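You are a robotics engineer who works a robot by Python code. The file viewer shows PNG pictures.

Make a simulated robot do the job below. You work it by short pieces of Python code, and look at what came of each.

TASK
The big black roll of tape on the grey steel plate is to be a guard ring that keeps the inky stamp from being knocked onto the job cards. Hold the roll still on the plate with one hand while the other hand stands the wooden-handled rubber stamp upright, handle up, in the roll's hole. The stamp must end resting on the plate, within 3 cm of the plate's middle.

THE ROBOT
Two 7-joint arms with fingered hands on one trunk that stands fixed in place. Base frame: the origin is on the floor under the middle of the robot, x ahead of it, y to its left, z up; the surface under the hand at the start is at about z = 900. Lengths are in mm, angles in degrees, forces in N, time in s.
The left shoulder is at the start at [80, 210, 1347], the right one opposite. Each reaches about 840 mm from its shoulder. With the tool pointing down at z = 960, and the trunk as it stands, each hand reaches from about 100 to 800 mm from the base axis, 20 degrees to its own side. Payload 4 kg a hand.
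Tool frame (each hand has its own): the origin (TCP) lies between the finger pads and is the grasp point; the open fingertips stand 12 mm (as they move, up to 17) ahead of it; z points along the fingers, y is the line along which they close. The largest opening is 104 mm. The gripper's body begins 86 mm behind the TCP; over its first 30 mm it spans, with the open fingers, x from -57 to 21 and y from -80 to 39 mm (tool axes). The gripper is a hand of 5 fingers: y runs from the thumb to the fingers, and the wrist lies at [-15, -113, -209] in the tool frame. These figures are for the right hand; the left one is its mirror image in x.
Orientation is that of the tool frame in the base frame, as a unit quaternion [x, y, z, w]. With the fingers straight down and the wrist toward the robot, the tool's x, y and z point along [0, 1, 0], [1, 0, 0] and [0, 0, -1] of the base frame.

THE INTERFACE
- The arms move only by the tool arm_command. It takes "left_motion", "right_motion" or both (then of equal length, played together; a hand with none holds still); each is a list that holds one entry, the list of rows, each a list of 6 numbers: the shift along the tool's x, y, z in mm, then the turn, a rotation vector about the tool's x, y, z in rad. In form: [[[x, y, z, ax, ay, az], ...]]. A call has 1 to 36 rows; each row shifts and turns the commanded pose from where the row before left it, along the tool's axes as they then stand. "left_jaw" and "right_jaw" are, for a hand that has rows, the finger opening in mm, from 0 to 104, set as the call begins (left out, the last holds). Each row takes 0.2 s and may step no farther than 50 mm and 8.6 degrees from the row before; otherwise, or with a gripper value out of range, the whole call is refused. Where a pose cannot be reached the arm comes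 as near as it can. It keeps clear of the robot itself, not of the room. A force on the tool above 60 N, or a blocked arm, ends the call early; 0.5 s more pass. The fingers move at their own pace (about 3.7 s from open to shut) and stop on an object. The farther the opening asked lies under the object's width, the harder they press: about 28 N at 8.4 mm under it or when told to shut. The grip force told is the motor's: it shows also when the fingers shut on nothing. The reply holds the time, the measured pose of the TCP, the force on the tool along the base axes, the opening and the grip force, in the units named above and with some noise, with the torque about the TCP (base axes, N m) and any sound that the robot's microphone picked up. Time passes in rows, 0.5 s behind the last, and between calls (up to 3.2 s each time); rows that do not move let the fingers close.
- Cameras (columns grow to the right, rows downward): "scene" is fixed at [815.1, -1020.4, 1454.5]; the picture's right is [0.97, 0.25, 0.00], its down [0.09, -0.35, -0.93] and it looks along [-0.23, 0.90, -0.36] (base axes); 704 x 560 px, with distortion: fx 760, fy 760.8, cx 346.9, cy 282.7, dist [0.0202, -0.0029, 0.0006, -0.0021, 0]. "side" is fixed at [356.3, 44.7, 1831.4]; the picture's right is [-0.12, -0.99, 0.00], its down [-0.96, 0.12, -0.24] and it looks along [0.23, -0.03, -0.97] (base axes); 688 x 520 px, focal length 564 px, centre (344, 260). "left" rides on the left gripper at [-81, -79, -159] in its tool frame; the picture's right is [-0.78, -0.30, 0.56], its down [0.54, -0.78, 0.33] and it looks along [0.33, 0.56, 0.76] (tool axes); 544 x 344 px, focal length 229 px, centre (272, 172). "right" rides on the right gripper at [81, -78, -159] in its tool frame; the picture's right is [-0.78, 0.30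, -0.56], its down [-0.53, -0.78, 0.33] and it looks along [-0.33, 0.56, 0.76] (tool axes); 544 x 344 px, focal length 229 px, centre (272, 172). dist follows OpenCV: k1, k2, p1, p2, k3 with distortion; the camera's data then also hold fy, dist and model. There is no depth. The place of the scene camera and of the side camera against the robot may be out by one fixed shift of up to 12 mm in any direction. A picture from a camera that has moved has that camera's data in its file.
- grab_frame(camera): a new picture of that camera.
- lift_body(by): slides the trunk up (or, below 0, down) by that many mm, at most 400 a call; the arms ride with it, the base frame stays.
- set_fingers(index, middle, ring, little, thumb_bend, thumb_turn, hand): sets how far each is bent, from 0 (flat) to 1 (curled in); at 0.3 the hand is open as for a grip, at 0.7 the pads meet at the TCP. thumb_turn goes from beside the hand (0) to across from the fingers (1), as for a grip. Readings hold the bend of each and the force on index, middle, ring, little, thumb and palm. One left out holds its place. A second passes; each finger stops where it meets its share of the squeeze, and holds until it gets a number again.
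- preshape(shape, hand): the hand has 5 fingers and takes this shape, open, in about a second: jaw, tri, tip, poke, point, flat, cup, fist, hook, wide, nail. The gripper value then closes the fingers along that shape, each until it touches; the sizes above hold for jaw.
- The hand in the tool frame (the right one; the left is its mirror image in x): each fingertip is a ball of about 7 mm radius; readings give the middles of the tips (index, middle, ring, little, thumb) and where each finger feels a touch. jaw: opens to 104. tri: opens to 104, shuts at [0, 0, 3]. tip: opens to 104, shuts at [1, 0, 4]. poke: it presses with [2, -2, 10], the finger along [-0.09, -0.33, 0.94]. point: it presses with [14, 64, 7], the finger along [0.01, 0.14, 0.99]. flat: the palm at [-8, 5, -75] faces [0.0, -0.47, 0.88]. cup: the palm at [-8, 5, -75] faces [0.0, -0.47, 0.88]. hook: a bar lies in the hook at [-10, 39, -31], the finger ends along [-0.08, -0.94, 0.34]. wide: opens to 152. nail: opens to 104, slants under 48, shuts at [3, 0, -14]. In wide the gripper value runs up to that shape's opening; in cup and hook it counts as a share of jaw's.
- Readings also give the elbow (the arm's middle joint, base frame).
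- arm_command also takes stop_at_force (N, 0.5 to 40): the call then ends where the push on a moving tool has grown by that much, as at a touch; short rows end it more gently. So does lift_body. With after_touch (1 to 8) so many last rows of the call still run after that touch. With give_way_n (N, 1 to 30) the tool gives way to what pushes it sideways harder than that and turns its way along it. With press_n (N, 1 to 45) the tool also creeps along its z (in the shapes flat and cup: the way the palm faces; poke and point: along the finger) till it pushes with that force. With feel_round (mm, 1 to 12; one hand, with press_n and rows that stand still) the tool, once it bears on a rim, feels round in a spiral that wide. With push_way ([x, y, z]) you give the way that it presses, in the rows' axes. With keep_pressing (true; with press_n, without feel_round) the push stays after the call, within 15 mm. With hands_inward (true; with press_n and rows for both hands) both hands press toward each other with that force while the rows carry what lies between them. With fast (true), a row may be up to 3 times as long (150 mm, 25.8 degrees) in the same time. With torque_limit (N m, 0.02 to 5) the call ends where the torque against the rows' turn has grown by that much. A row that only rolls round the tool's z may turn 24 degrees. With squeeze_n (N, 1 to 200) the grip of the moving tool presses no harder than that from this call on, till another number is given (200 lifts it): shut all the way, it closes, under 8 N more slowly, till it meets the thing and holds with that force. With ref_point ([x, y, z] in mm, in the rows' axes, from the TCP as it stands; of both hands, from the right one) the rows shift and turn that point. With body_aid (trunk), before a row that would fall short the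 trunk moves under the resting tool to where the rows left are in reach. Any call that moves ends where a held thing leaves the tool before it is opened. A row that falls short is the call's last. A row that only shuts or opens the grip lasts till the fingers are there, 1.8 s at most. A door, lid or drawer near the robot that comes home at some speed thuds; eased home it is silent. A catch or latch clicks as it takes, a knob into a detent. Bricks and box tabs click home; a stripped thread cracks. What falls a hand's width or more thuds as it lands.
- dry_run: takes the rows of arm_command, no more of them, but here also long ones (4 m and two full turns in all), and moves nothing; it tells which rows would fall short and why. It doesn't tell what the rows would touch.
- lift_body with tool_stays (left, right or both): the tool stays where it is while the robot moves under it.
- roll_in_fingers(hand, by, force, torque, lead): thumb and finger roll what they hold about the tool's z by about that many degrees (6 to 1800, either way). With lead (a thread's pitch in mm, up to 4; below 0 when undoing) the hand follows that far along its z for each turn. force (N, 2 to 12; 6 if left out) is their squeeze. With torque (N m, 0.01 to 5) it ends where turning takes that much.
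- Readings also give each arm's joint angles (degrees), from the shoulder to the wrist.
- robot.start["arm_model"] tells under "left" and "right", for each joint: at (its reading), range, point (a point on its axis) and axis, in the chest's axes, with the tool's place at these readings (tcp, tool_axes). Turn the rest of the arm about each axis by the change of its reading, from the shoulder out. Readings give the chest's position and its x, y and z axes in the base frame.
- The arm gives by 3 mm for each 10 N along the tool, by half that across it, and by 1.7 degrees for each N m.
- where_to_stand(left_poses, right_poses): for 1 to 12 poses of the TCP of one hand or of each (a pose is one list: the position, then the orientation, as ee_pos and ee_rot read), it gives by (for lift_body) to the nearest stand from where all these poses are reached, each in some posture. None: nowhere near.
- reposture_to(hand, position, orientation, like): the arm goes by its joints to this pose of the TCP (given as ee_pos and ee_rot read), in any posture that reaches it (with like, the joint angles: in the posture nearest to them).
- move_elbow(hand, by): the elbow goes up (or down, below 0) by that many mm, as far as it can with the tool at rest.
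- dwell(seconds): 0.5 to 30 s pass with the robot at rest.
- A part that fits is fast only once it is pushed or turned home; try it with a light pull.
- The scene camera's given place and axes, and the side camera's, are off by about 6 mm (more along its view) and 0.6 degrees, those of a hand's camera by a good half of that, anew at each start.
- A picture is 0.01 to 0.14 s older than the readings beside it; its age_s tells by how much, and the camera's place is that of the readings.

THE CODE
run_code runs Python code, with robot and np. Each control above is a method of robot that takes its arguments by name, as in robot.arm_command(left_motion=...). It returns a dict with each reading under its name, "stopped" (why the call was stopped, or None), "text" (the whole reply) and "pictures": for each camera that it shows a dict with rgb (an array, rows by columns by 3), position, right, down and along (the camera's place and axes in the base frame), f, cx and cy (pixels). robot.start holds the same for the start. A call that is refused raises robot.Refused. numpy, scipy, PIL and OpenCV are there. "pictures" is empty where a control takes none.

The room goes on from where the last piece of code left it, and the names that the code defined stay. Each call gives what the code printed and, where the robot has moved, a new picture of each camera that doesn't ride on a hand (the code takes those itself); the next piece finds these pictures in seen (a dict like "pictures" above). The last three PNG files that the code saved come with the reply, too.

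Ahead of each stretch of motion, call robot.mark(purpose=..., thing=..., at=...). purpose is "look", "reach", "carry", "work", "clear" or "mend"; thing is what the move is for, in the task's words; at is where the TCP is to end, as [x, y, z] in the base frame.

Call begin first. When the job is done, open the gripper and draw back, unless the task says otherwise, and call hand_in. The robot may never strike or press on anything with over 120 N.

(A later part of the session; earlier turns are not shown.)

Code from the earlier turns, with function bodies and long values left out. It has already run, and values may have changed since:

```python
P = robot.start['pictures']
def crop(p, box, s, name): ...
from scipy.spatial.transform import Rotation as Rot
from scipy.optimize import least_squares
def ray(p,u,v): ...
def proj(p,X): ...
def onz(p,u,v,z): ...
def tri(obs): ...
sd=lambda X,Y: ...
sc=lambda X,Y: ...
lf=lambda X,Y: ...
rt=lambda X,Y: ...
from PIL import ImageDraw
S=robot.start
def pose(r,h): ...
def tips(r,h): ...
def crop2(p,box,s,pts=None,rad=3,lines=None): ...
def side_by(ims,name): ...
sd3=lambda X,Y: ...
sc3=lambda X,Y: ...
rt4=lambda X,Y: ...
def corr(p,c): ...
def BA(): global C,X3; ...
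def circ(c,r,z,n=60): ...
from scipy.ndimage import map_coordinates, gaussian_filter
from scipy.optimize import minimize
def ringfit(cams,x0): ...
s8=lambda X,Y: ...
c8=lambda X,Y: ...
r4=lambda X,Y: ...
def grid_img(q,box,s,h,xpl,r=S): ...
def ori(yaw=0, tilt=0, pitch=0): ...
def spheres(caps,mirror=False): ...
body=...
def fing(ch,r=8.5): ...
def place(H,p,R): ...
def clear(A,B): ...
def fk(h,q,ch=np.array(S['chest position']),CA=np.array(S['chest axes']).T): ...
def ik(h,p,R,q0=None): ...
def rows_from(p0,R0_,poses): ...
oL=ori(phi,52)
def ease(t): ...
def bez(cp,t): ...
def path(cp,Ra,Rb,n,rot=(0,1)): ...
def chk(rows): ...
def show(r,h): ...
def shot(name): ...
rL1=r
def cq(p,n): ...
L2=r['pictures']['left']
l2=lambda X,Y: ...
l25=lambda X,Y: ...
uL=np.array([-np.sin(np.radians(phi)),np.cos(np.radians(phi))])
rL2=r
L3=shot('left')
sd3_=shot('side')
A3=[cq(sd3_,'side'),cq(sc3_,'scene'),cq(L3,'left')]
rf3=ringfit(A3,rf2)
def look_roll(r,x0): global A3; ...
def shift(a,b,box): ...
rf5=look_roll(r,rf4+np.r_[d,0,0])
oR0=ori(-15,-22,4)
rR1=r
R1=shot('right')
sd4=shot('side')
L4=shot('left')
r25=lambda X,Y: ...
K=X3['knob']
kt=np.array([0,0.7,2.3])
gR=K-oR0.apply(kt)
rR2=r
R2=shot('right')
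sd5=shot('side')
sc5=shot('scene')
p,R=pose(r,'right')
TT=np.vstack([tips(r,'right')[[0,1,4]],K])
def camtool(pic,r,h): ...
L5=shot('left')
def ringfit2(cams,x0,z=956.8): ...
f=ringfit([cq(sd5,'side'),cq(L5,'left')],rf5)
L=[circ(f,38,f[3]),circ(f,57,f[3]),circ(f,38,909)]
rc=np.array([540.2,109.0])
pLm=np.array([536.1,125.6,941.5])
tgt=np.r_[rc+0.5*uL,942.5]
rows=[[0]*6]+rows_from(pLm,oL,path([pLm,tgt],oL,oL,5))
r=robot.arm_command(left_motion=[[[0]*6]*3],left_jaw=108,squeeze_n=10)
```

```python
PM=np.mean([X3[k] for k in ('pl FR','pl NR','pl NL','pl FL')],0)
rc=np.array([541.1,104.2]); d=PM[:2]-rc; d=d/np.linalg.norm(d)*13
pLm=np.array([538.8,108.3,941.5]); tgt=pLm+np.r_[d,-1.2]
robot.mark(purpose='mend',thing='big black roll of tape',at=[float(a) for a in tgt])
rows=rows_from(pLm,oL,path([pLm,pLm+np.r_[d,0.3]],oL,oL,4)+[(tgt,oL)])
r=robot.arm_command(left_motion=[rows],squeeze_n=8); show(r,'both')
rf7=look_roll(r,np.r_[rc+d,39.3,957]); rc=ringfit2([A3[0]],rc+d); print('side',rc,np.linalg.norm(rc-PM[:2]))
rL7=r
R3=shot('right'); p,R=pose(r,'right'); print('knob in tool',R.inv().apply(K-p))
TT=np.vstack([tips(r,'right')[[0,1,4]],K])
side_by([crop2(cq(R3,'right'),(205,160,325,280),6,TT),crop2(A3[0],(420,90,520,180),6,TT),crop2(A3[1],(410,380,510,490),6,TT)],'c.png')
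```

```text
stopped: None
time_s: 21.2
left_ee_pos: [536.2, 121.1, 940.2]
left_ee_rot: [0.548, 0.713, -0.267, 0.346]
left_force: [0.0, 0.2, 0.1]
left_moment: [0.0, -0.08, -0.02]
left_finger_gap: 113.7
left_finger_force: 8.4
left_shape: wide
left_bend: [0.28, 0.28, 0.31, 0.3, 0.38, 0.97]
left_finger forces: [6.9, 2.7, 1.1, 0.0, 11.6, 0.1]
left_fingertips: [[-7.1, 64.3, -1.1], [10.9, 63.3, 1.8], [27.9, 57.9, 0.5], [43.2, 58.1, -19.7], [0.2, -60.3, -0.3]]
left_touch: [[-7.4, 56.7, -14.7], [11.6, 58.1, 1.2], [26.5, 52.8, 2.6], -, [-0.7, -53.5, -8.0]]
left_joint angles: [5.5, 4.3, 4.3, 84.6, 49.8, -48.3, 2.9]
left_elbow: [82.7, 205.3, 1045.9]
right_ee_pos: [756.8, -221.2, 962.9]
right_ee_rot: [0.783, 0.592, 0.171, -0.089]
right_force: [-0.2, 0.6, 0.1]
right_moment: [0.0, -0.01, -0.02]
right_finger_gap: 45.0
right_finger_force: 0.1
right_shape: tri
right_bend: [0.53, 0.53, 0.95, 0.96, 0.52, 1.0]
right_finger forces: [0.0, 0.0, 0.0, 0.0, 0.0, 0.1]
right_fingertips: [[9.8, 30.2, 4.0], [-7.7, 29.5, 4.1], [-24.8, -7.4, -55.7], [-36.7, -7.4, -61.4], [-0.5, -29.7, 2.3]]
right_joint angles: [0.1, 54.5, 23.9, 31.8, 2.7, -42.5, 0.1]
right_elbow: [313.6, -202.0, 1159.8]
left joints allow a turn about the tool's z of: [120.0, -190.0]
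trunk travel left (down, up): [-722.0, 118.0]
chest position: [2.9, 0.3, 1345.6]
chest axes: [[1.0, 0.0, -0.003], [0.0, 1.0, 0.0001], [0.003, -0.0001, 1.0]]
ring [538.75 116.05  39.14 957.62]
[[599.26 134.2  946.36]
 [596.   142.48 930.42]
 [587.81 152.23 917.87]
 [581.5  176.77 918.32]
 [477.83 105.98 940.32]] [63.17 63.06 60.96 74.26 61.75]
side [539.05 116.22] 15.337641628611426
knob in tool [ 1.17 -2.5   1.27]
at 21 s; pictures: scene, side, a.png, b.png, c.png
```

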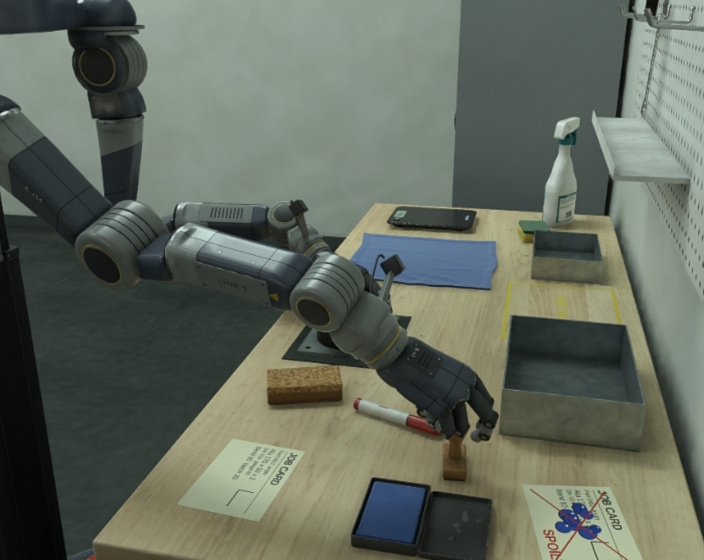

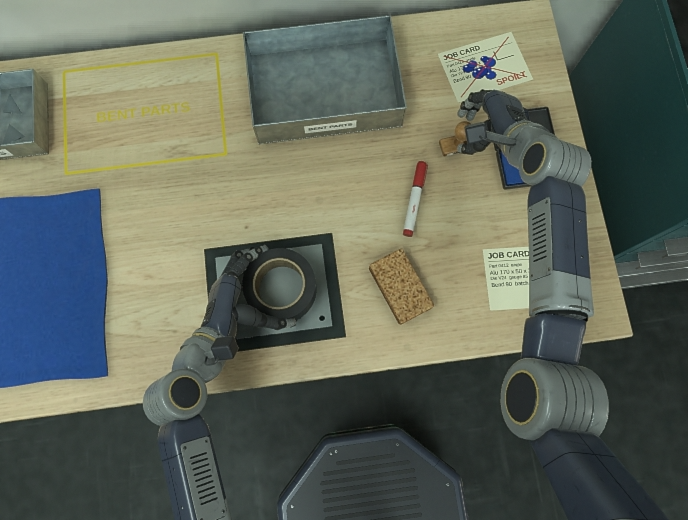

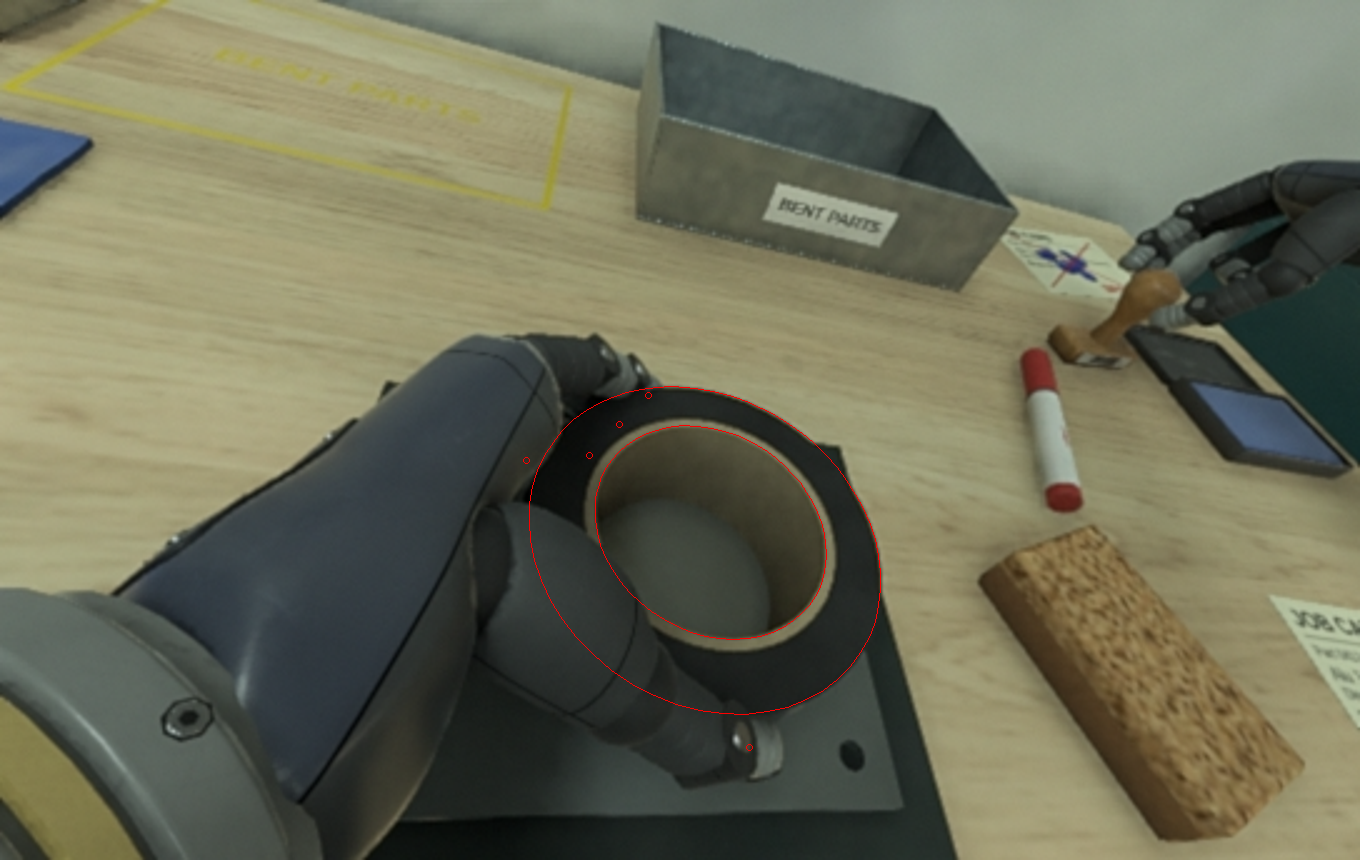

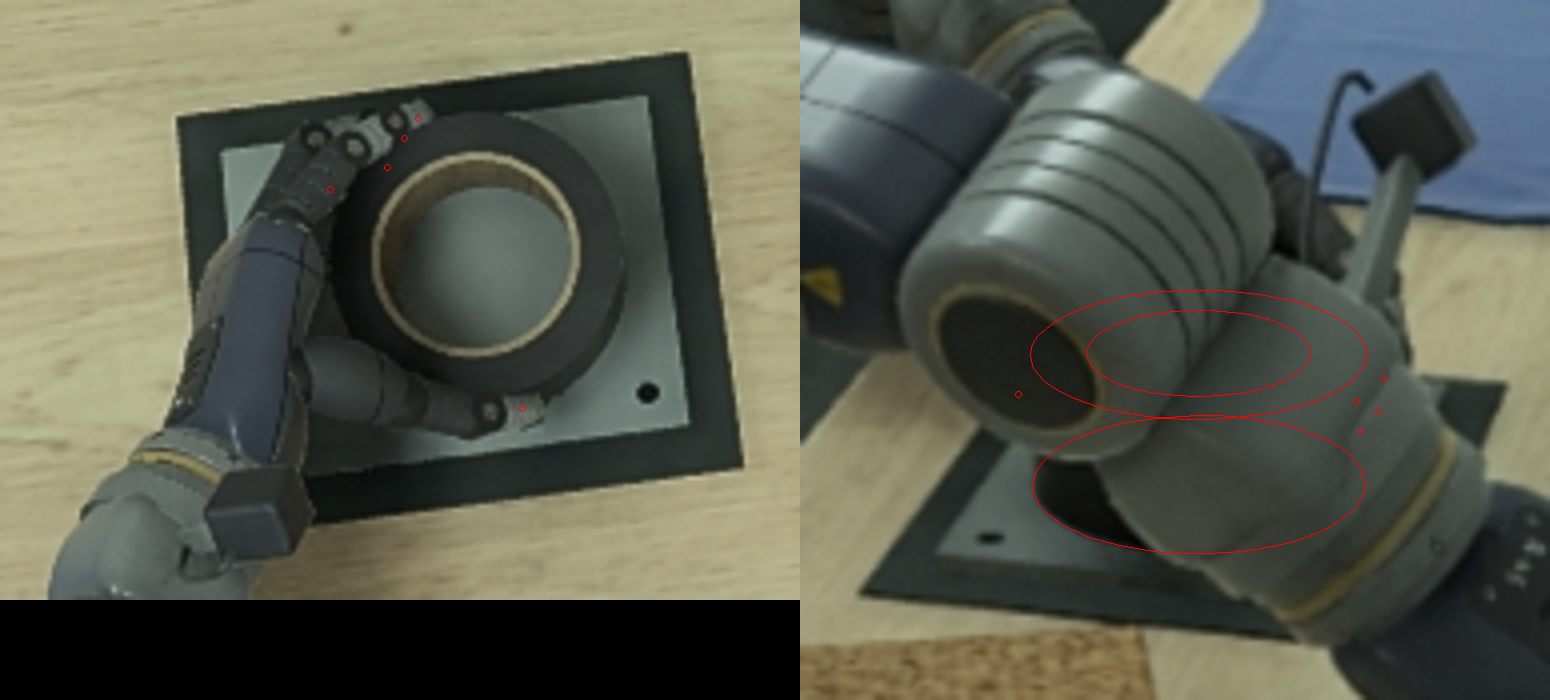

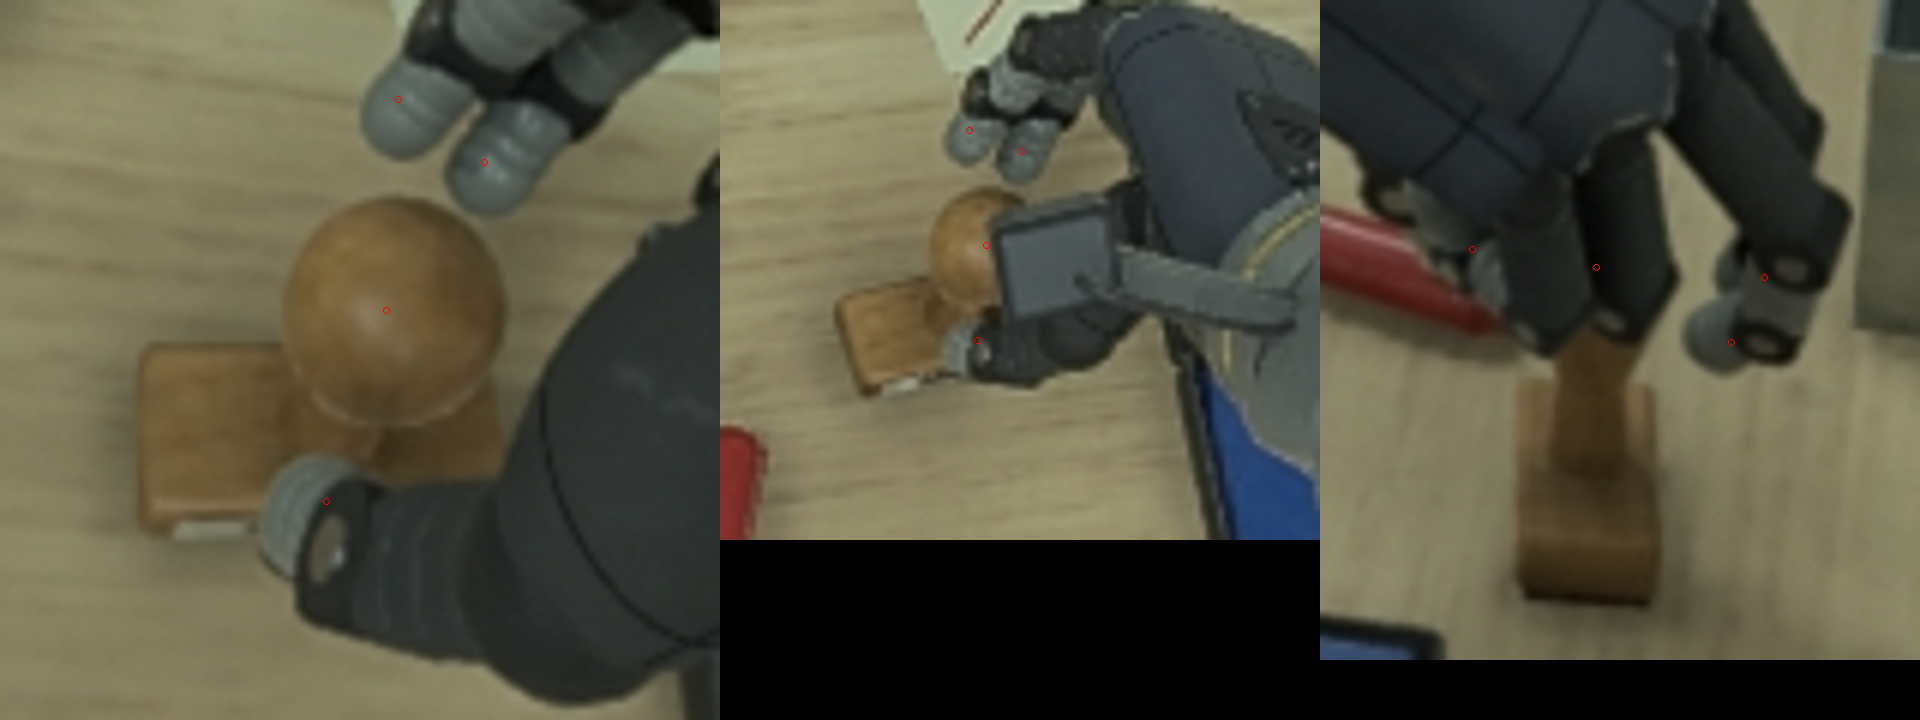

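```python
def toolcam(pic,h):
    t=np.array([80.8,-77.8,-158.0]) if h=='right' else np.array([-80.8,-78.3,-158.6])
    A=Rot.from_rotvec([-38.6,38.52,143.59] if h=='right' else [-38.6,-38.39,-143.58],degrees=True).as_matrix()
    q=dict(pic); q['position']=t; q['right'],q['down'],q['along']=A.T
    return corr(q,C[h])
q=toolcam(R3,'right')
print((proj(q,[[8,29.5,4],[-8,29.5,4],[0,-30,2.5]])-[205,160])*6)
o,d=ray(q,205+394/6,160+312/6)
for t in (188,191,194,197): print(o+t*d)
ti=tri([(A3[0],420+247/6,90+141/6),(A3[1],410+426/6,380+277/6)]); tm=tri([(A3[0],420+300/6,90+160/6),(A3[1],410+397/6,380+342/6)])
print(ti,tm); print('tips rel knob, tool axes',oR0.inv().apply(ti[0]-K),oR0.inv().apply(tm[0]-K))
```

```text
[[404.8  120.04]
 [484.63 174.13]
 [319.94 517.15]]
[ 3.49 -3.3  -4.93]
[ 2.24 -2.08 -2.49]
[ 1.   -0.86 -0.05]
[-0.24  0.36  2.4 ]
(array([ 785.5, -218.7,  963.9]), [0.5, 0.5]) (array([ 781.2, -234.4,  957.5]), [0.3, 0.3])
tips rel knob, tool axes [ 8.33 29.32  3.38] [-9.16 29.24  3.21]
at 21 s; pictures: none, as the robot has not moved
```

```python
robot.mark(purpose='reach',thing='wooden-handled rubber stamp',at=[756.0,-221.0,963.5])
r=robot.arm_command(right_motion=[[[0,-0.6,-0.6,0,0,0]]+[[0]*6]*3],right_jaw=20,squeeze_n=9); show(r,'both')
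def look_stamp(r):
    global A3,R3,rc
    A3=[cq(shot('side'),'side'),cq(shot('scene'),'scene'),cq(shot('left'),'left')]; R3=shot('right')
    rc=ringfit2([A3[0]],rc); print('roll',rc)
look_stamp(r)
side_by([crop2(R3,(205,160,325,280),6),crop2(A3[0],(420,90,520,180),6,K[None]),crop2(A3[1],(410,380,510,490),6,K[None])],'c.png')
rR4=r; R4=R3
```

```text
stopped: None
time_s: 22.7
left_ee_pos: [536.2, 121.1, 940.2]
left_ee_rot: [0.548, 0.713, -0.267, 0.346]
left_force: [0.4, -1.0, 0.2]
left_mean force: [0.07, -0.34, 0.22]
left_moment: [-0.02, -0.02, 0.0]
left_finger_gap: 113.8
left_finger_force: 8.5
left_shape: wide
left_bend: [0.28, 0.28, 0.31, 0.3, 0.38, 0.97]
left_finger forces: [6.8, 2.8, 1.2, 0.0, 11.4, 0.0]
left_fingertips: [[-7.1, 64.3, -1.1], [10.9, 63.3, 1.8], [27.9, 57.9, 0.5], [43.2, 58.1, -19.7], [0.2, -60.3, -0.3]]
left_touch: [[-8.6, 57.5, -14.7], [10.9, 57.0, 1.9], [26.2, 53.2, 3.1], -, [-1.0, -53.8, -8.6]]
left_joint angles: [5.4, 4.3, 4.3, 84.6, 49.8, -48.2, 2.8]
left_elbow: [82.7, 205.3, 1045.9]
right_ee_pos: [754.7, -221.2, 964.1]
right_ee_rot: [0.783, 0.592, 0.171, -0.089]
right_force: [0.4, 0.3, 1.1]
right_mean force: [0.14, 0.21, -0.15]
right_moment: [-0.04, 0.0, -0.02]
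right_finger_gap: 26.3
right_finger_force: 9.1
right_shape: tri
right_bend: [0.61, 0.6, 1.0, 1.0, 0.6, 1.0]
right_finger forces: [3.2, 3.5, 0.0, 0.1, 6.5, 0.1]
right_fingertips: [[8.4, 18.9, 3.6], [-7.7, 19.8, 3.7], [-25.3, -6.7, -62.6], [-35.5, -7.6, -69.2], [0.4, -20.1, 2.5]]
right_touch: [[6.6, 15.5, 4.0], [-6.2, 15.6, 3.8], -, -, [-1.7, -14.3, 4.0]]
right_joint angles: [0.0, 54.3, 23.9, 32.4, 2.6, -42.8, 0.2]
right_elbow: [313.6, -203.7, 1154.4]
right joints allow a turn about the tool's z of: [50.0, -30.0]
trunk travel left (down, up): [-722.0, 118.0]
chest position: [2.8, 0.3, 1345.7]
chest axes: [[1.0, 0.0, -0.0029], [0.0, 1.0, 0.0001], [0.0029, -0.0001, 1.0]]
roll [539.07 116.4 ]
at 23 s; pictures: scene, side, c.png
```

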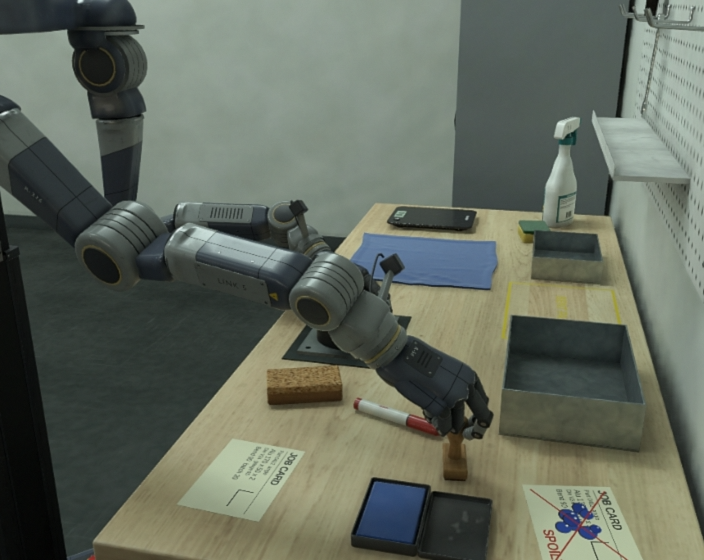

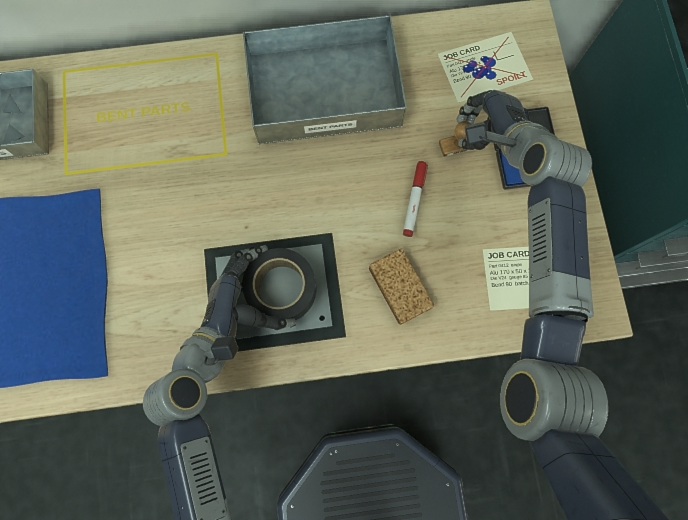

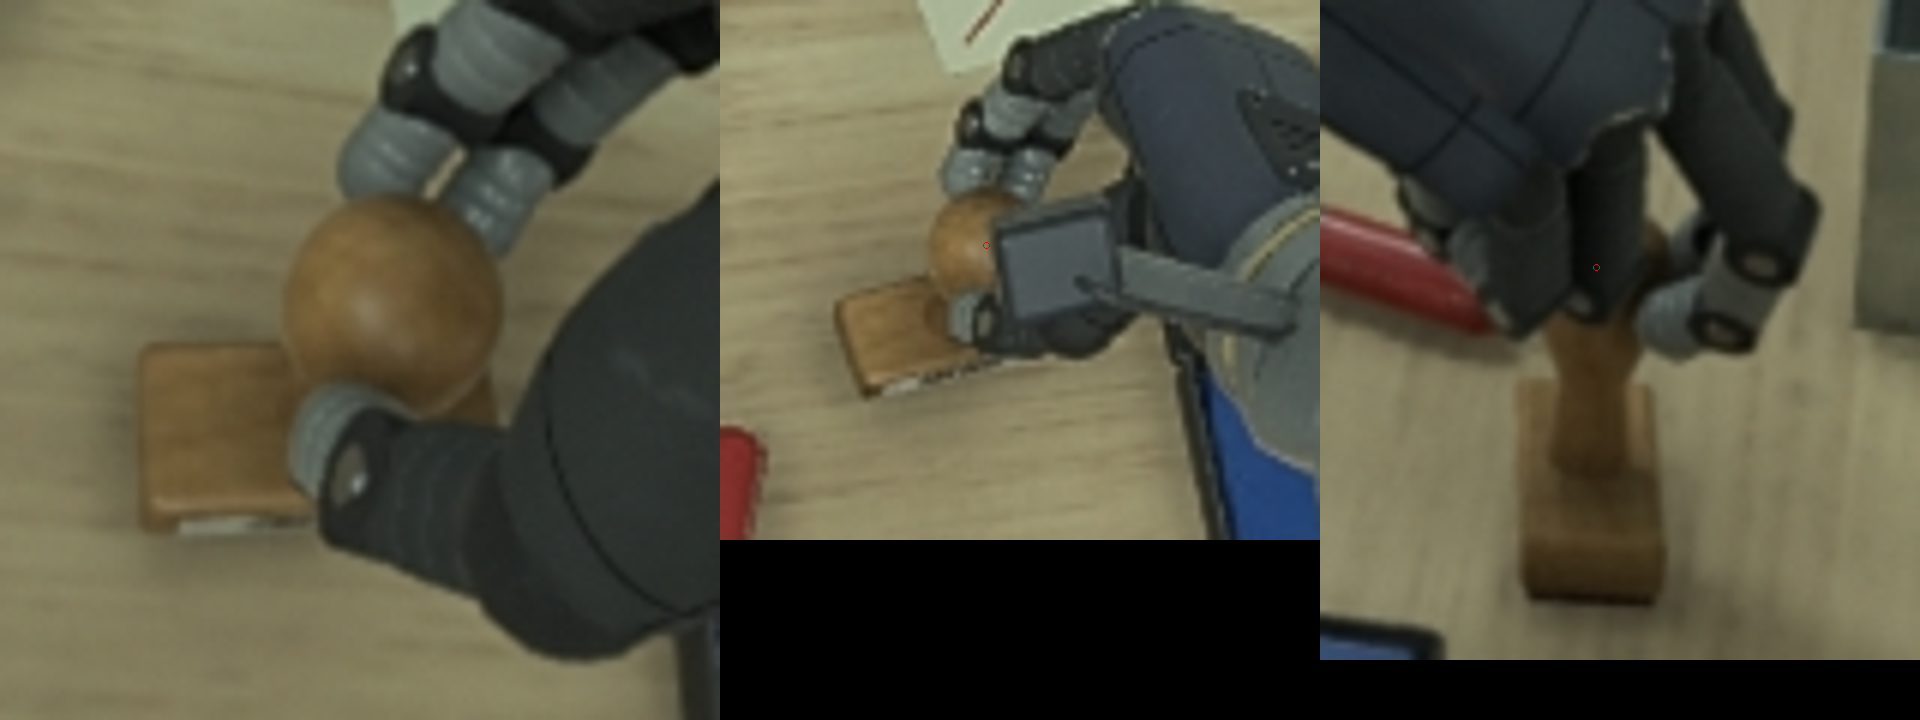

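```python
def Rmodel(g):
    y=g/2+7; e=(g-26)/2
    return spheres(body+fing([(13,27,-79),(11,36+e*.5,-33),(9,31+e*.9,-7),(8.5,y,4)])+fing([(-9,30,-79),(-9,43+e*.5,-31),(-8,33+e*.9,-5),(-8,y,4)])+fing([(-29,27,-80),(-28,15,-33),(-26,-7,-45),(-25,-7,-62)])+fing([(-48,22,-84),(-44,5,-38),(-36,-8,-69)])+[((0,-22,-100),(0,-25-e*.5,-55),14),((0,-25-e*.5,-50),(0,-y,3),9)])
Lh=spheres(body+fing([(13,27,-79),(11,53,-39),(8,63,-15),(7,65,0)])+fing([(-9,30,-79),(-10,62,-44),(-11,67,-17),(-11,63,2)])+fing([(-29,27,-80),(-28,58,-43),(-28,59,0)])+fing([(-48,22,-84),(-45,37,-48),(-43,58,-19)])+[((0,-22,-100),(0,-42,-56),14),((0,-44,-51),(0,-60,-20),10),((0,-60,-20),(0,-61,0),9)],True)
pLm,RLm=pose(r,'left'); A=place(Lh,pLm,RLm)
def drawsph(q,box,s,H):
    im=crop2(q,box,s); d=ImageDraw.Draw(im)
    for (u,v),h in zip(proj(q,H[::3,:3]),H[::3]):
        rad=h[3]*q['f']/((h[:3]-q['position'])@q['along'])*s; x,y=(u-box[0])*s,(v-box[1])*s
        d.ellipse([x-rad,y-rad,x+rad,y+rad],outline=(255,0,0))
    return im
p,R=pose(r,'right')
side_by([drawsph(A3[0],(140,220,340,430),4,A),drawsph(A3[0],(420,60,620,220),4,place(Rmodel(26),p,R))],'a.png')
for ps in (-5,0,5,10,15):
    o=ori(ps,-22,4); s=f'{ps}: '
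    for z,g in ((1040,26),(1000,26),(972,26),(972,40),(990,40)):
        H=Rmodel(g); c,i,j=clear(A,place(H,np.r_[rc+[0,-1.5],z],o)); s+=f'{z}/{g}: {c:.0f} (Lz {Lh[i,2]:.0f}, Rz {H[j,2]:.0f})  '
    print(s)
```

```text
-5: 1040/26: 54 (Lz -71, Rz 3)  1000/26: 31 (Lz -56, Rz 3)  972/26: 10 (Lz -167, Rz -167)  972/40: 10 (Lz -167, Rz -167)  990/40: 22 (Lz -56, Rz 3)  
0: 1040/26: 53 (Lz -70, Rz 4)  1000/26: 30 (Lz -52, Rz 4)  972/26: 15 (Lz -167, Rz -167)  972/40: 15 (Lz -167, Rz -167)  990/40: 24 (Lz -56, Rz 3)  
5: 1040/26: 52 (Lz -70, Rz 4)  1000/26: 29 (Lz -52, Rz 4)  972/26: 21 (Lz -167, Rz -167)  972/40: 18 (Lz -29, Rz 0)  990/40: 23 (Lz -43, Rz 4)  
10: 1040/26: 51 (Lz -70, Rz 4)  1000/26: 28 (Lz -52, Rz 4)  972/26: 20 (Lz -34, Rz -3)  972/40: 16 (Lz -34, Rz 0)  990/40: 21 (Lz -43, Rz 4)  
15: 1040/26: 49 (Lz -75, Rz 4)  1000/26: 27 (Lz -57, Rz 4)  972/26: 18 (Lz -39, Rz -7)  972/40: 14 (Lz -34, Rz -3)  990/40: 19 (Lz -48, Rz 4)
at 23 s; pictures: a.png
```

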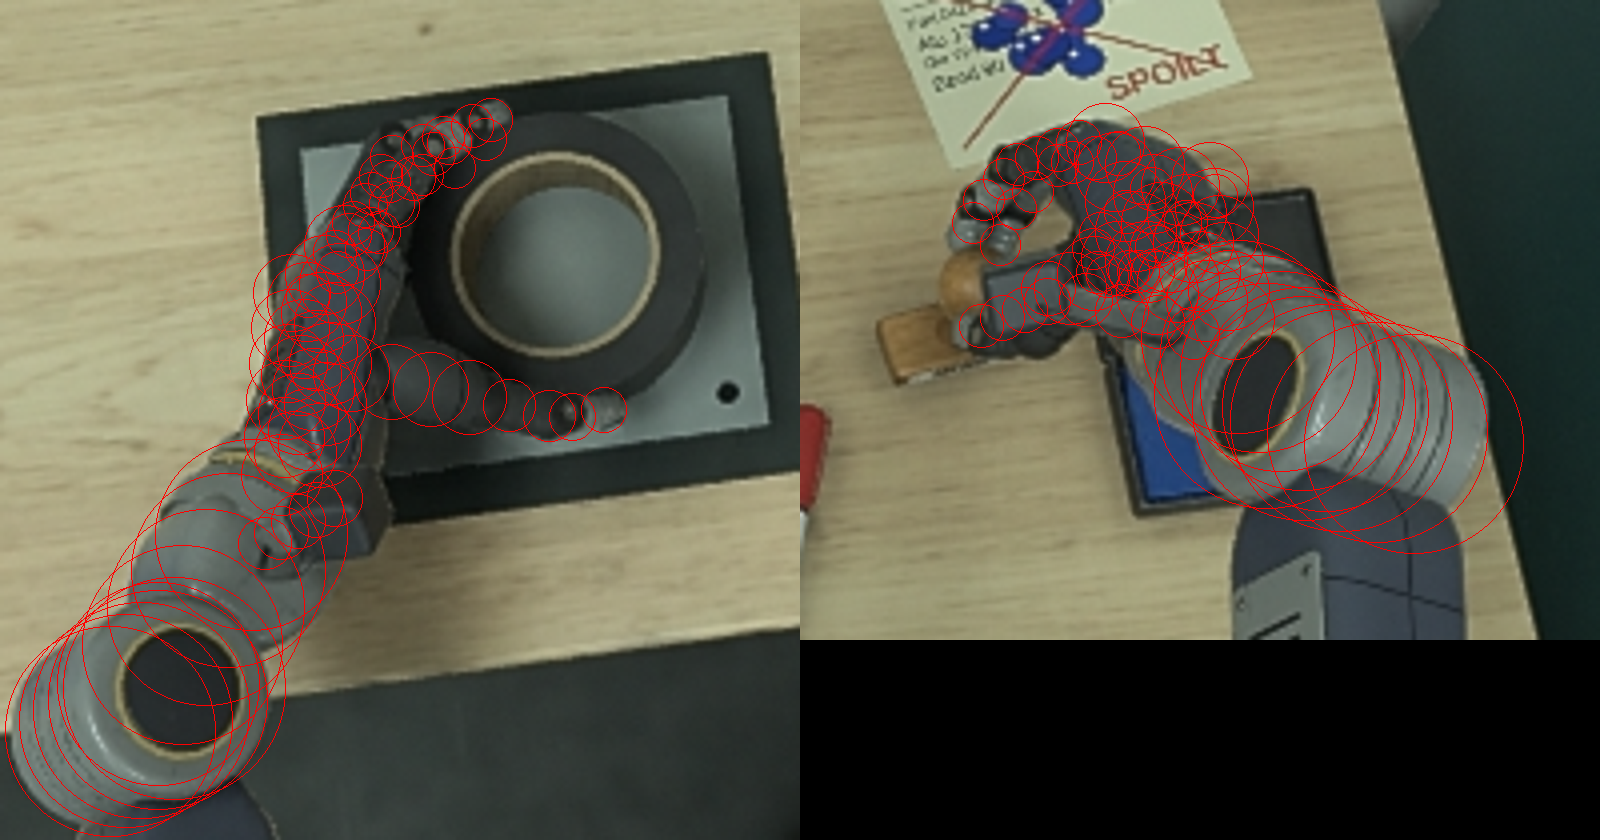

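```python
oR1=ori(10,-22,4)
kt=np.array([0.3,0.3,1.5])
pR_=K-oR0.apply(kt)          # where the pictures put the TCP
Kfin=np.r_[rc,K[2]+8.5]
fin=Kfin-oR1.apply(kt); hov=fin+[0,0,48+13]
robot.mark(purpose='carry',thing='wooden-handled rubber stamp',at=[float(a) for a in fin])
ps_=path([pR_,pR_+[0,0,70],pR_+[-30,40,110],hov+[30,-60,45],hov+[0,0,30],hov],oR0,oR1,20,(0.12,0.92))
print(np.array([a for a,b in ps_]).round(0).T)
rows=rows_from(pR_,oR0,ps_); print(chk(rows))
dr=robot.dry_run(right_motion=[rows]); print(dr['text'])
if dr['text'].startswith('every row'):
    r=robot.arm_command(right_motion=[rows]); show(r,'both'); print(hov,oR1.as_quat())
    look_stamp(r); rR5=r; R5=R3; A5=A3
    side_by([crop2(R3,(175,140,355,320),5),crop2(A3[2],(190,70,430,310),4)],'a.png')
    side_by([crop2(A3[0],(220,230,340,350),7),crop2(A3[1],(290,230,410,370),7)],'b.png')
```

```text
[[ 754.  754.  752.  746.  736.  722.  707.  689.  671.  653.  634.  617.  599.  584.  569.  557.  548.  541.  539.  539.]
 [-220. -219. -216. -208. -193. -173. -150. -124.  -96.  -68.  -40.  -12.   15.   41.   64.   84.  100.  111.  115.  116.]
 [ 967.  976.  990. 1007. 1023. 1035. 1045. 1052. 1057. 1061. 1064. 1065. 1065. 1063. 1061. 1057. 1051. 1044. 1036. 1033.]]
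(20, np.float64(34.0), np.float64(2.3))
every row is in reach
right fingertips at the last pose, as now bent (base frame): [[555.0, 125.0, 1036.0], [559.0, 110.0, 1030.0], [535.0, 65.0, 1084.0], [536.0, 53.0, 1085.0], [518.0, 111.0, 1031.0]]
stopped: None
time_s: 27.7
left_ee_pos: [536.0, 122.2, 943.1]
left_ee_rot: [0.549, 0.713, -0.266, 0.347]
left_force: [0.6, -0.2, -0.1]
left_moment: [-0.04, -0.1, -0.05]
left_finger_gap: 113.0
left_finger_force: 8.2
left_shape: wide
left_bend: [0.27, 0.28, 0.31, 0.3, 0.38, 0.97]
left_finger forces: [6.2, 3.0, 1.3, 0.0, 11.0, 0.1]
left_fingertips: [[-5.4, 65.0, -1.5], [10.9, 63.3, 1.8], [26.5, 59.3, 0.9], [43.2, 58.1, -19.7], [0.2, -60.3, -0.3]]
left_touch: [[-7.6, 57.4, -14.6], [10.6, 57.7, 2.0], [26.0, 54.4, 2.8], -, [-1.6, -54.9, -8.4]]
left_joint angles: [5.4, 4.4, 4.3, 84.4, 49.9, -48.1, 2.7]
left_elbow: [82.7, 205.3, 1045.9]
right_ee_pos: [536.9, 112.3, 1036.1]
right_ee_rot: [0.634, 0.749, 0.149, -0.126]
right_force: [-1.1, 0.8, -0.5]
right_moment: [0.0, 0.01, 0.0]
right_finger_gap: 24.3
right_finger_force: 8.7
right_shape: tri
right_bend: [0.61, 0.6, 1.0, 1.0, 0.61, 1.0]
right_finger forces: [3.6, 4.2, 0.1, 0.0, 6.8, 0.0]
right_fingertips: [[8.2, 19.2, 4.4], [-7.7, 19.8, 3.7], [-24.8, -4.3, -65.6], [-36.7, -5.2, -70.2], [0.4, -20.1, 2.5]]
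right_touch: [[6.3, 14.5, 4.4], [-5.6, 15.7, 3.6], -, -, [-1.3, -15.1, 4.1]]
right_joint angles: [-40.5, 31.6, 13.2, 82.7, -1.7, -68.1, 24.3]
right_elbow: [182.9, -114.5, 1080.2]
right joints allow a turn about the tool's z of: [120.0, -130.0]
trunk travel left (down, up): [-722.0, 118.0]
chest position: [2.9, 1.3, 1346.6]
chest axes: [[1.0, 0.0, -0.0023], [0.0, 1.0, -0.0007], [0.0023, 0.0007, 1.0]]
[ 538.82  115.51 1032.76] [ 0.64  0.75  0.15 -0.12]
roll [539.1  116.84]
at 28 s; pictures: scene, side, a.png, b.png
```

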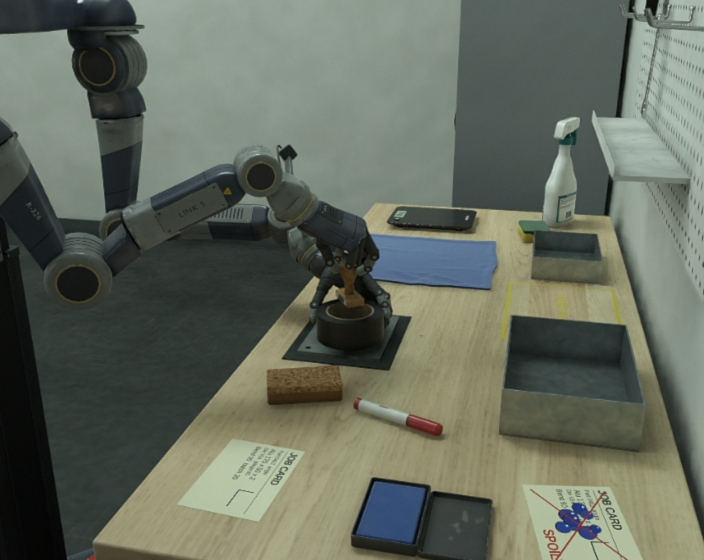

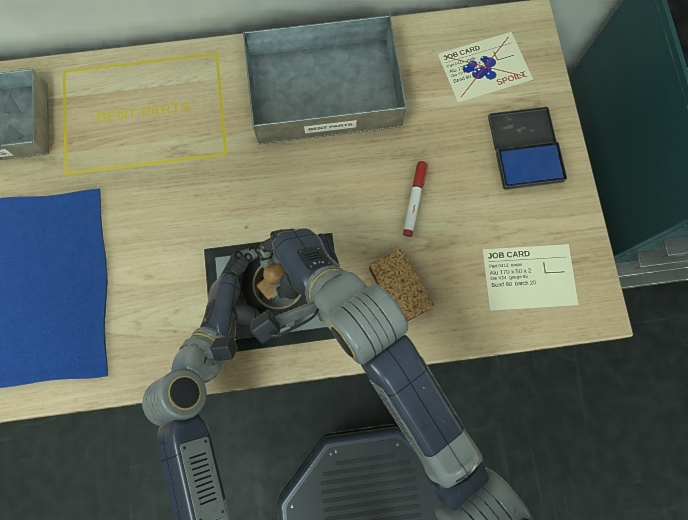

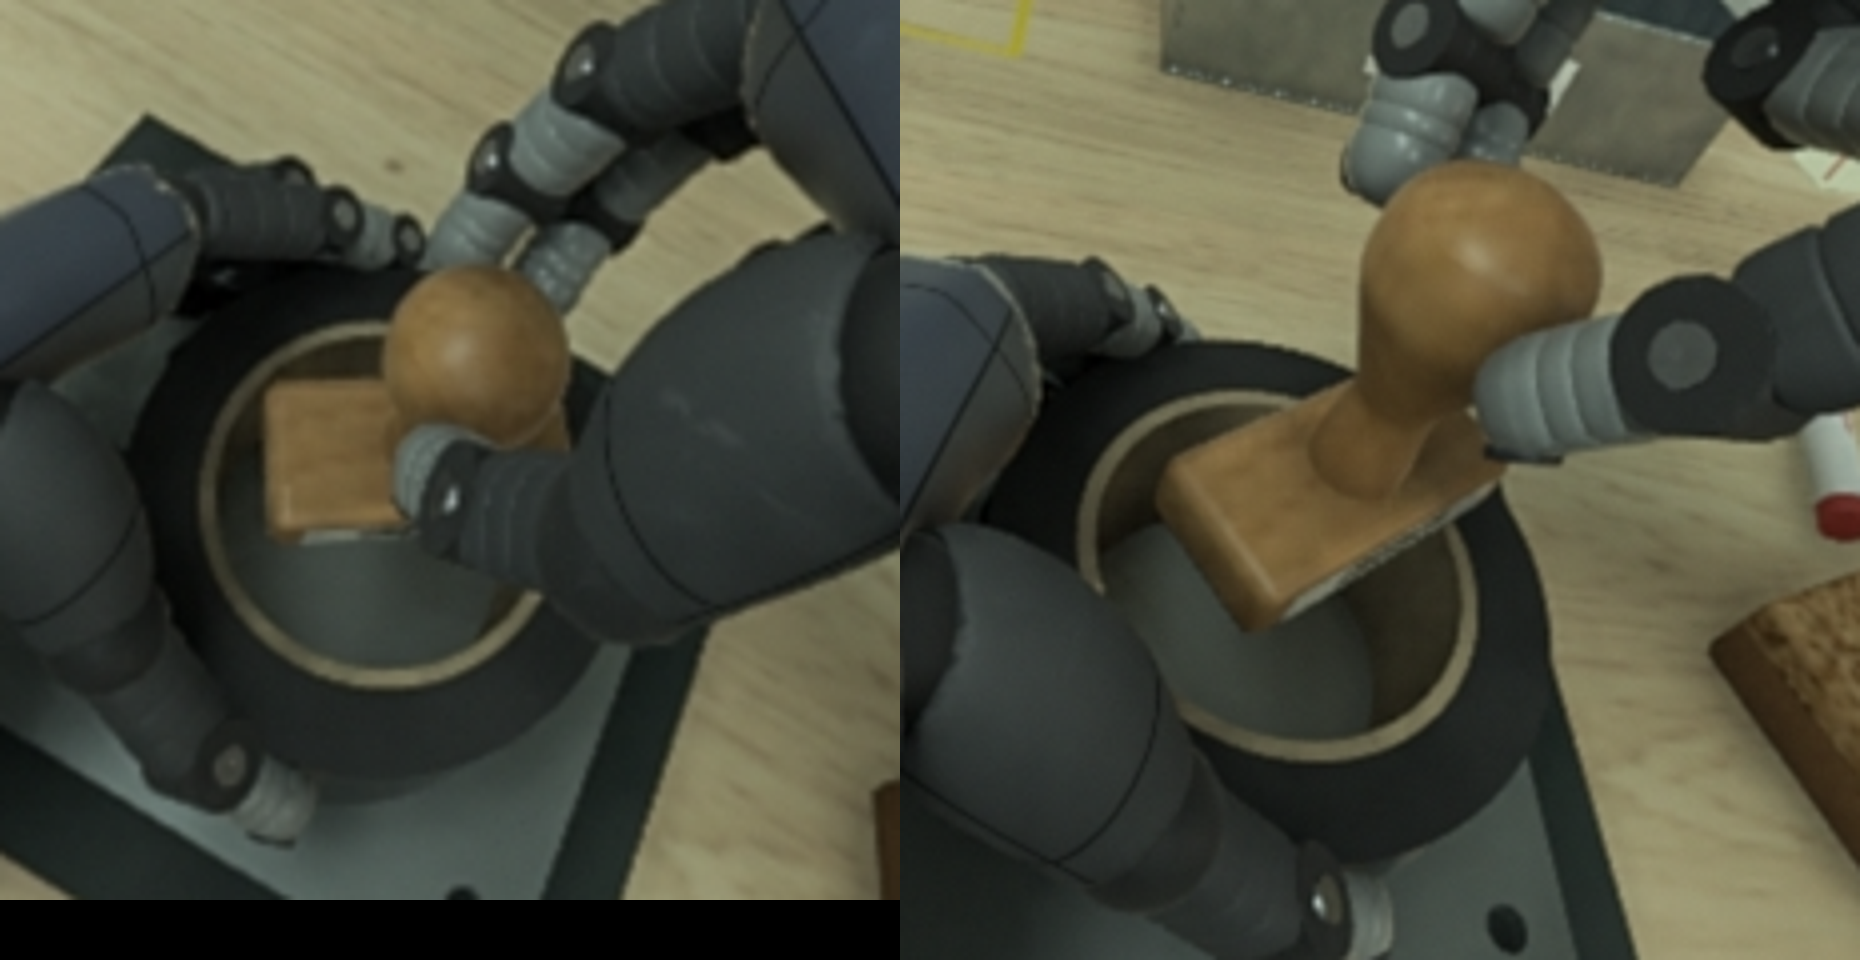

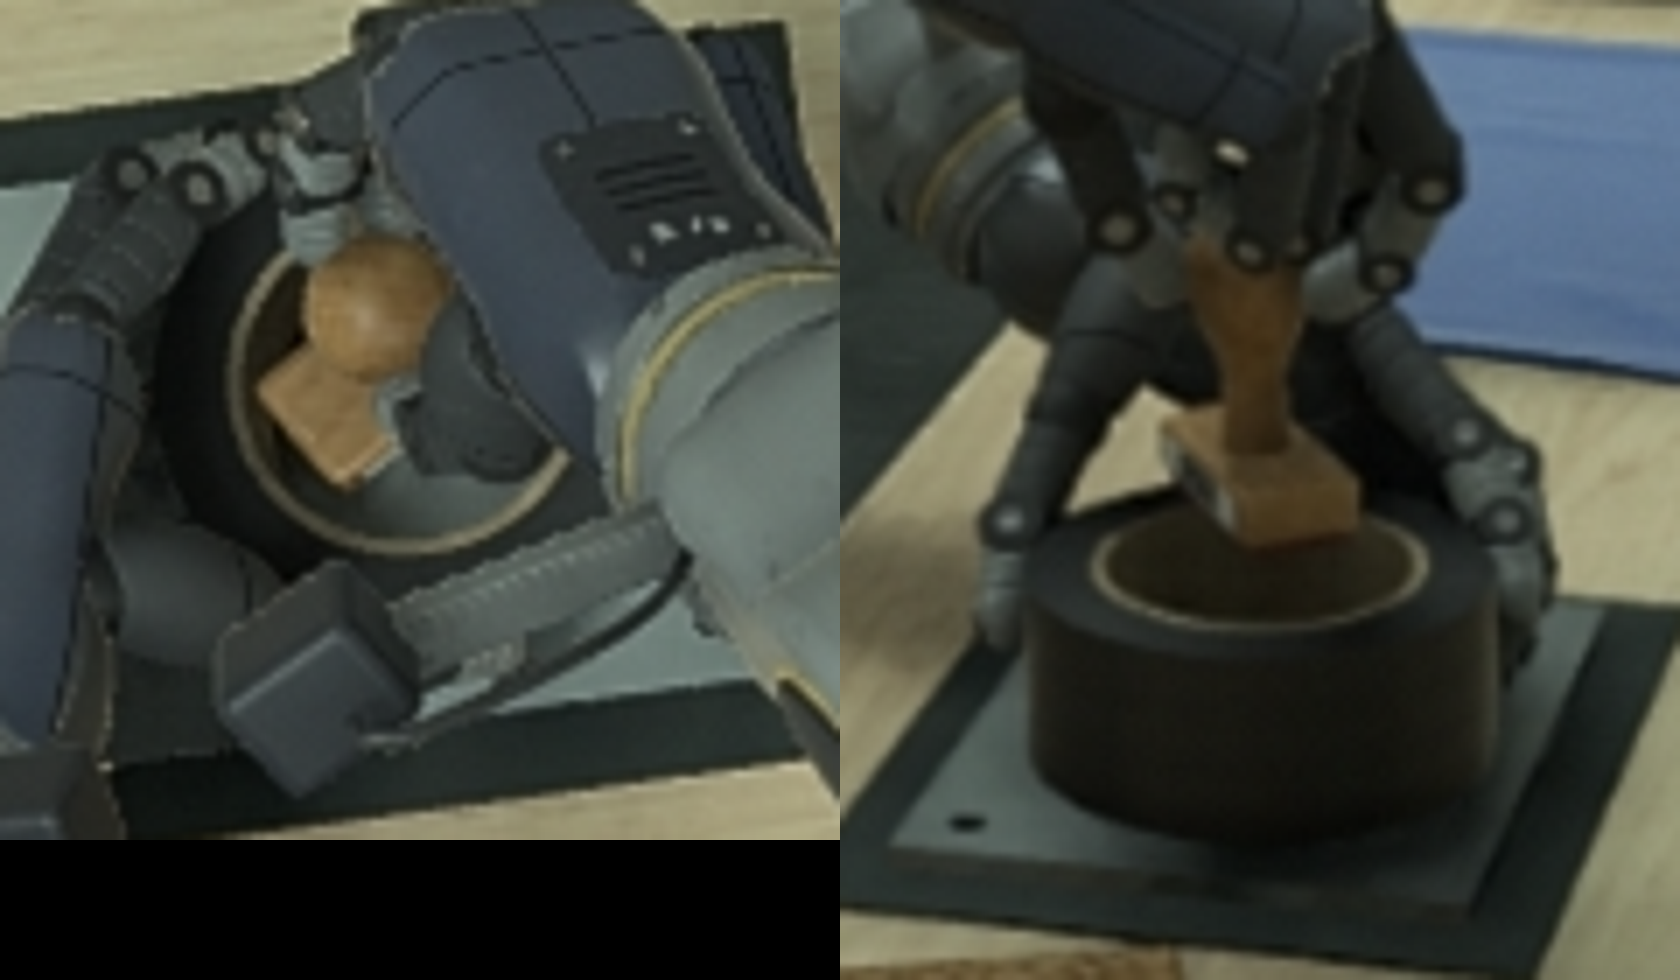

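```python
def register(q,c,z=957.0,mask=None):
    g=gaussian_filter(q['rgb'][...,1].astype(float),0.6)
    def samp(dx,rad):
        uv=proj(q,circ(c+dx[:2],rad,z+dx[2],120))-0.5
        return map_coordinates(g,[uv[:,1],uv[:,0]],order=1)
    def f(dx): return -np.clip(samp(dx,39.3)-np.maximum(samp(dx,42),samp(dx,36.6)),0,None).mean()+0.02*dx[2]**2
    best=min((minimize(f,x0,method='Nelder-Mead',options=dict(initial_simplex=np.array(x0)+np.vstack([np.zeros(3),np.eye(3)]))) for x0 in ([0,0,0],[2,2,0],[-2,-2,0],[2,-2,0],[-2,2,0])),key=lambda o:o.fun)
    q2=dict(q); q2['position']=q['position']-best.x; print('reg',best.x,best.fun); return q2
rc=np.array([539.05,116.4])
qs,qc=A5[0],A5[1]; ql=register(A5[2],rc); qr=register(cq(R5,'right'),rc)
print(ringfit2([qc],rc))
M={'k':[0,0,0],'FL':[14,31,-45],'NL':[-14,31,-45],'FR':[14,-31,-45],'NR':[-14,-31,-45]}
obs=[(qr,175+477/5,140+357/5,'k'),(qr,175+263/5,140+378/5,'FL'),(qr,175+267/5,140+530/5,'NL'),
(ql,190+581/4,70+278/4,'k'),(ql,190+268/4,70+460/4,'FL'),(ql,190+378/4,70+606/4,'NL'),
(qs,220+378/7,230+310/7,'k'),(qs,220+256/7,230+385/7,'FL'),(qs,220+338/7,230+486/7,'NL'),
(qc,290+320/7,230+415/7,'NL'),(qc,290+398/7,230+492/7,'NR'),(qc,290+519/7,230+475/7,'FR')]
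def fitstamp(obs,x0):
    f=lambda x:np.concatenate([(proj(q,x[:3]+Rot.from_euler('zyx',x[3:],degrees=True).apply(M[k]))[0]-[u,v])*np.linalg.norm(q['position']-x[:3])/q['f'] for q,u,v,k in obs])
    o=least_squares(f,x0); print('res mm',o.fun.round(1)); return o.x
xs=fitstamp(obs,[538,115,1031,32,0,0]); Rs=Rot.from_euler('zyx',xs[3:],degrees=True)
bot=xs[:3]+Rs.apply([0,0,-61.3]); print(xs,'bottom',bot,'axis',Rs.apply([0,0,1])*57.3)
def wire(x):
    Rs=Rot.from_euler('zyx',x[3:],degrees=True)
    return [x[:3]+Rs.apply([[14,31,z],[-14,31,z],[-14,-31,z],[14,-31,z],[14,31,z]]) for z in (-45,-58.5)]+[x[:3]+Rs.apply([[0,0,0],[0,0,-45]])]
Ls=wire(xs)+[circ(rc,38,957)]
side_by([crop2(qr,(175,140,355,320),5,lines=Ls),crop2(ql,(190,70,430,310),4,lines=Ls)],'a.png')
side_by([crop2(qs,(220,230,340,350),7,lines=Ls),crop2(qc,(290,230,410,370),7,lines=Ls)],'b.png')
```

```text
reg [-0.67  0.49 -0.14] -32.58941309044517
reg [ 0.08 -1.31  0.37] -21.722919970724952
[538.72 117.38]
res mm [-0.9  0.2  1.2  1.   0.9 -1.   0.1 -0.7  0.2  0.  -1.2 -0.6  0.4  0.5 -0.   1.  -0.1  0.2 -0.3 -0.5  1.1  0.4 -1.   0.1]
[ 536.93  114.27 1034.53   33.15   -2.28   -0.78] bottom [539.37 113.43 973.28] axis [-2.28  0.78 57.25]
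at 28 s; pictures: a.png, b.png
```

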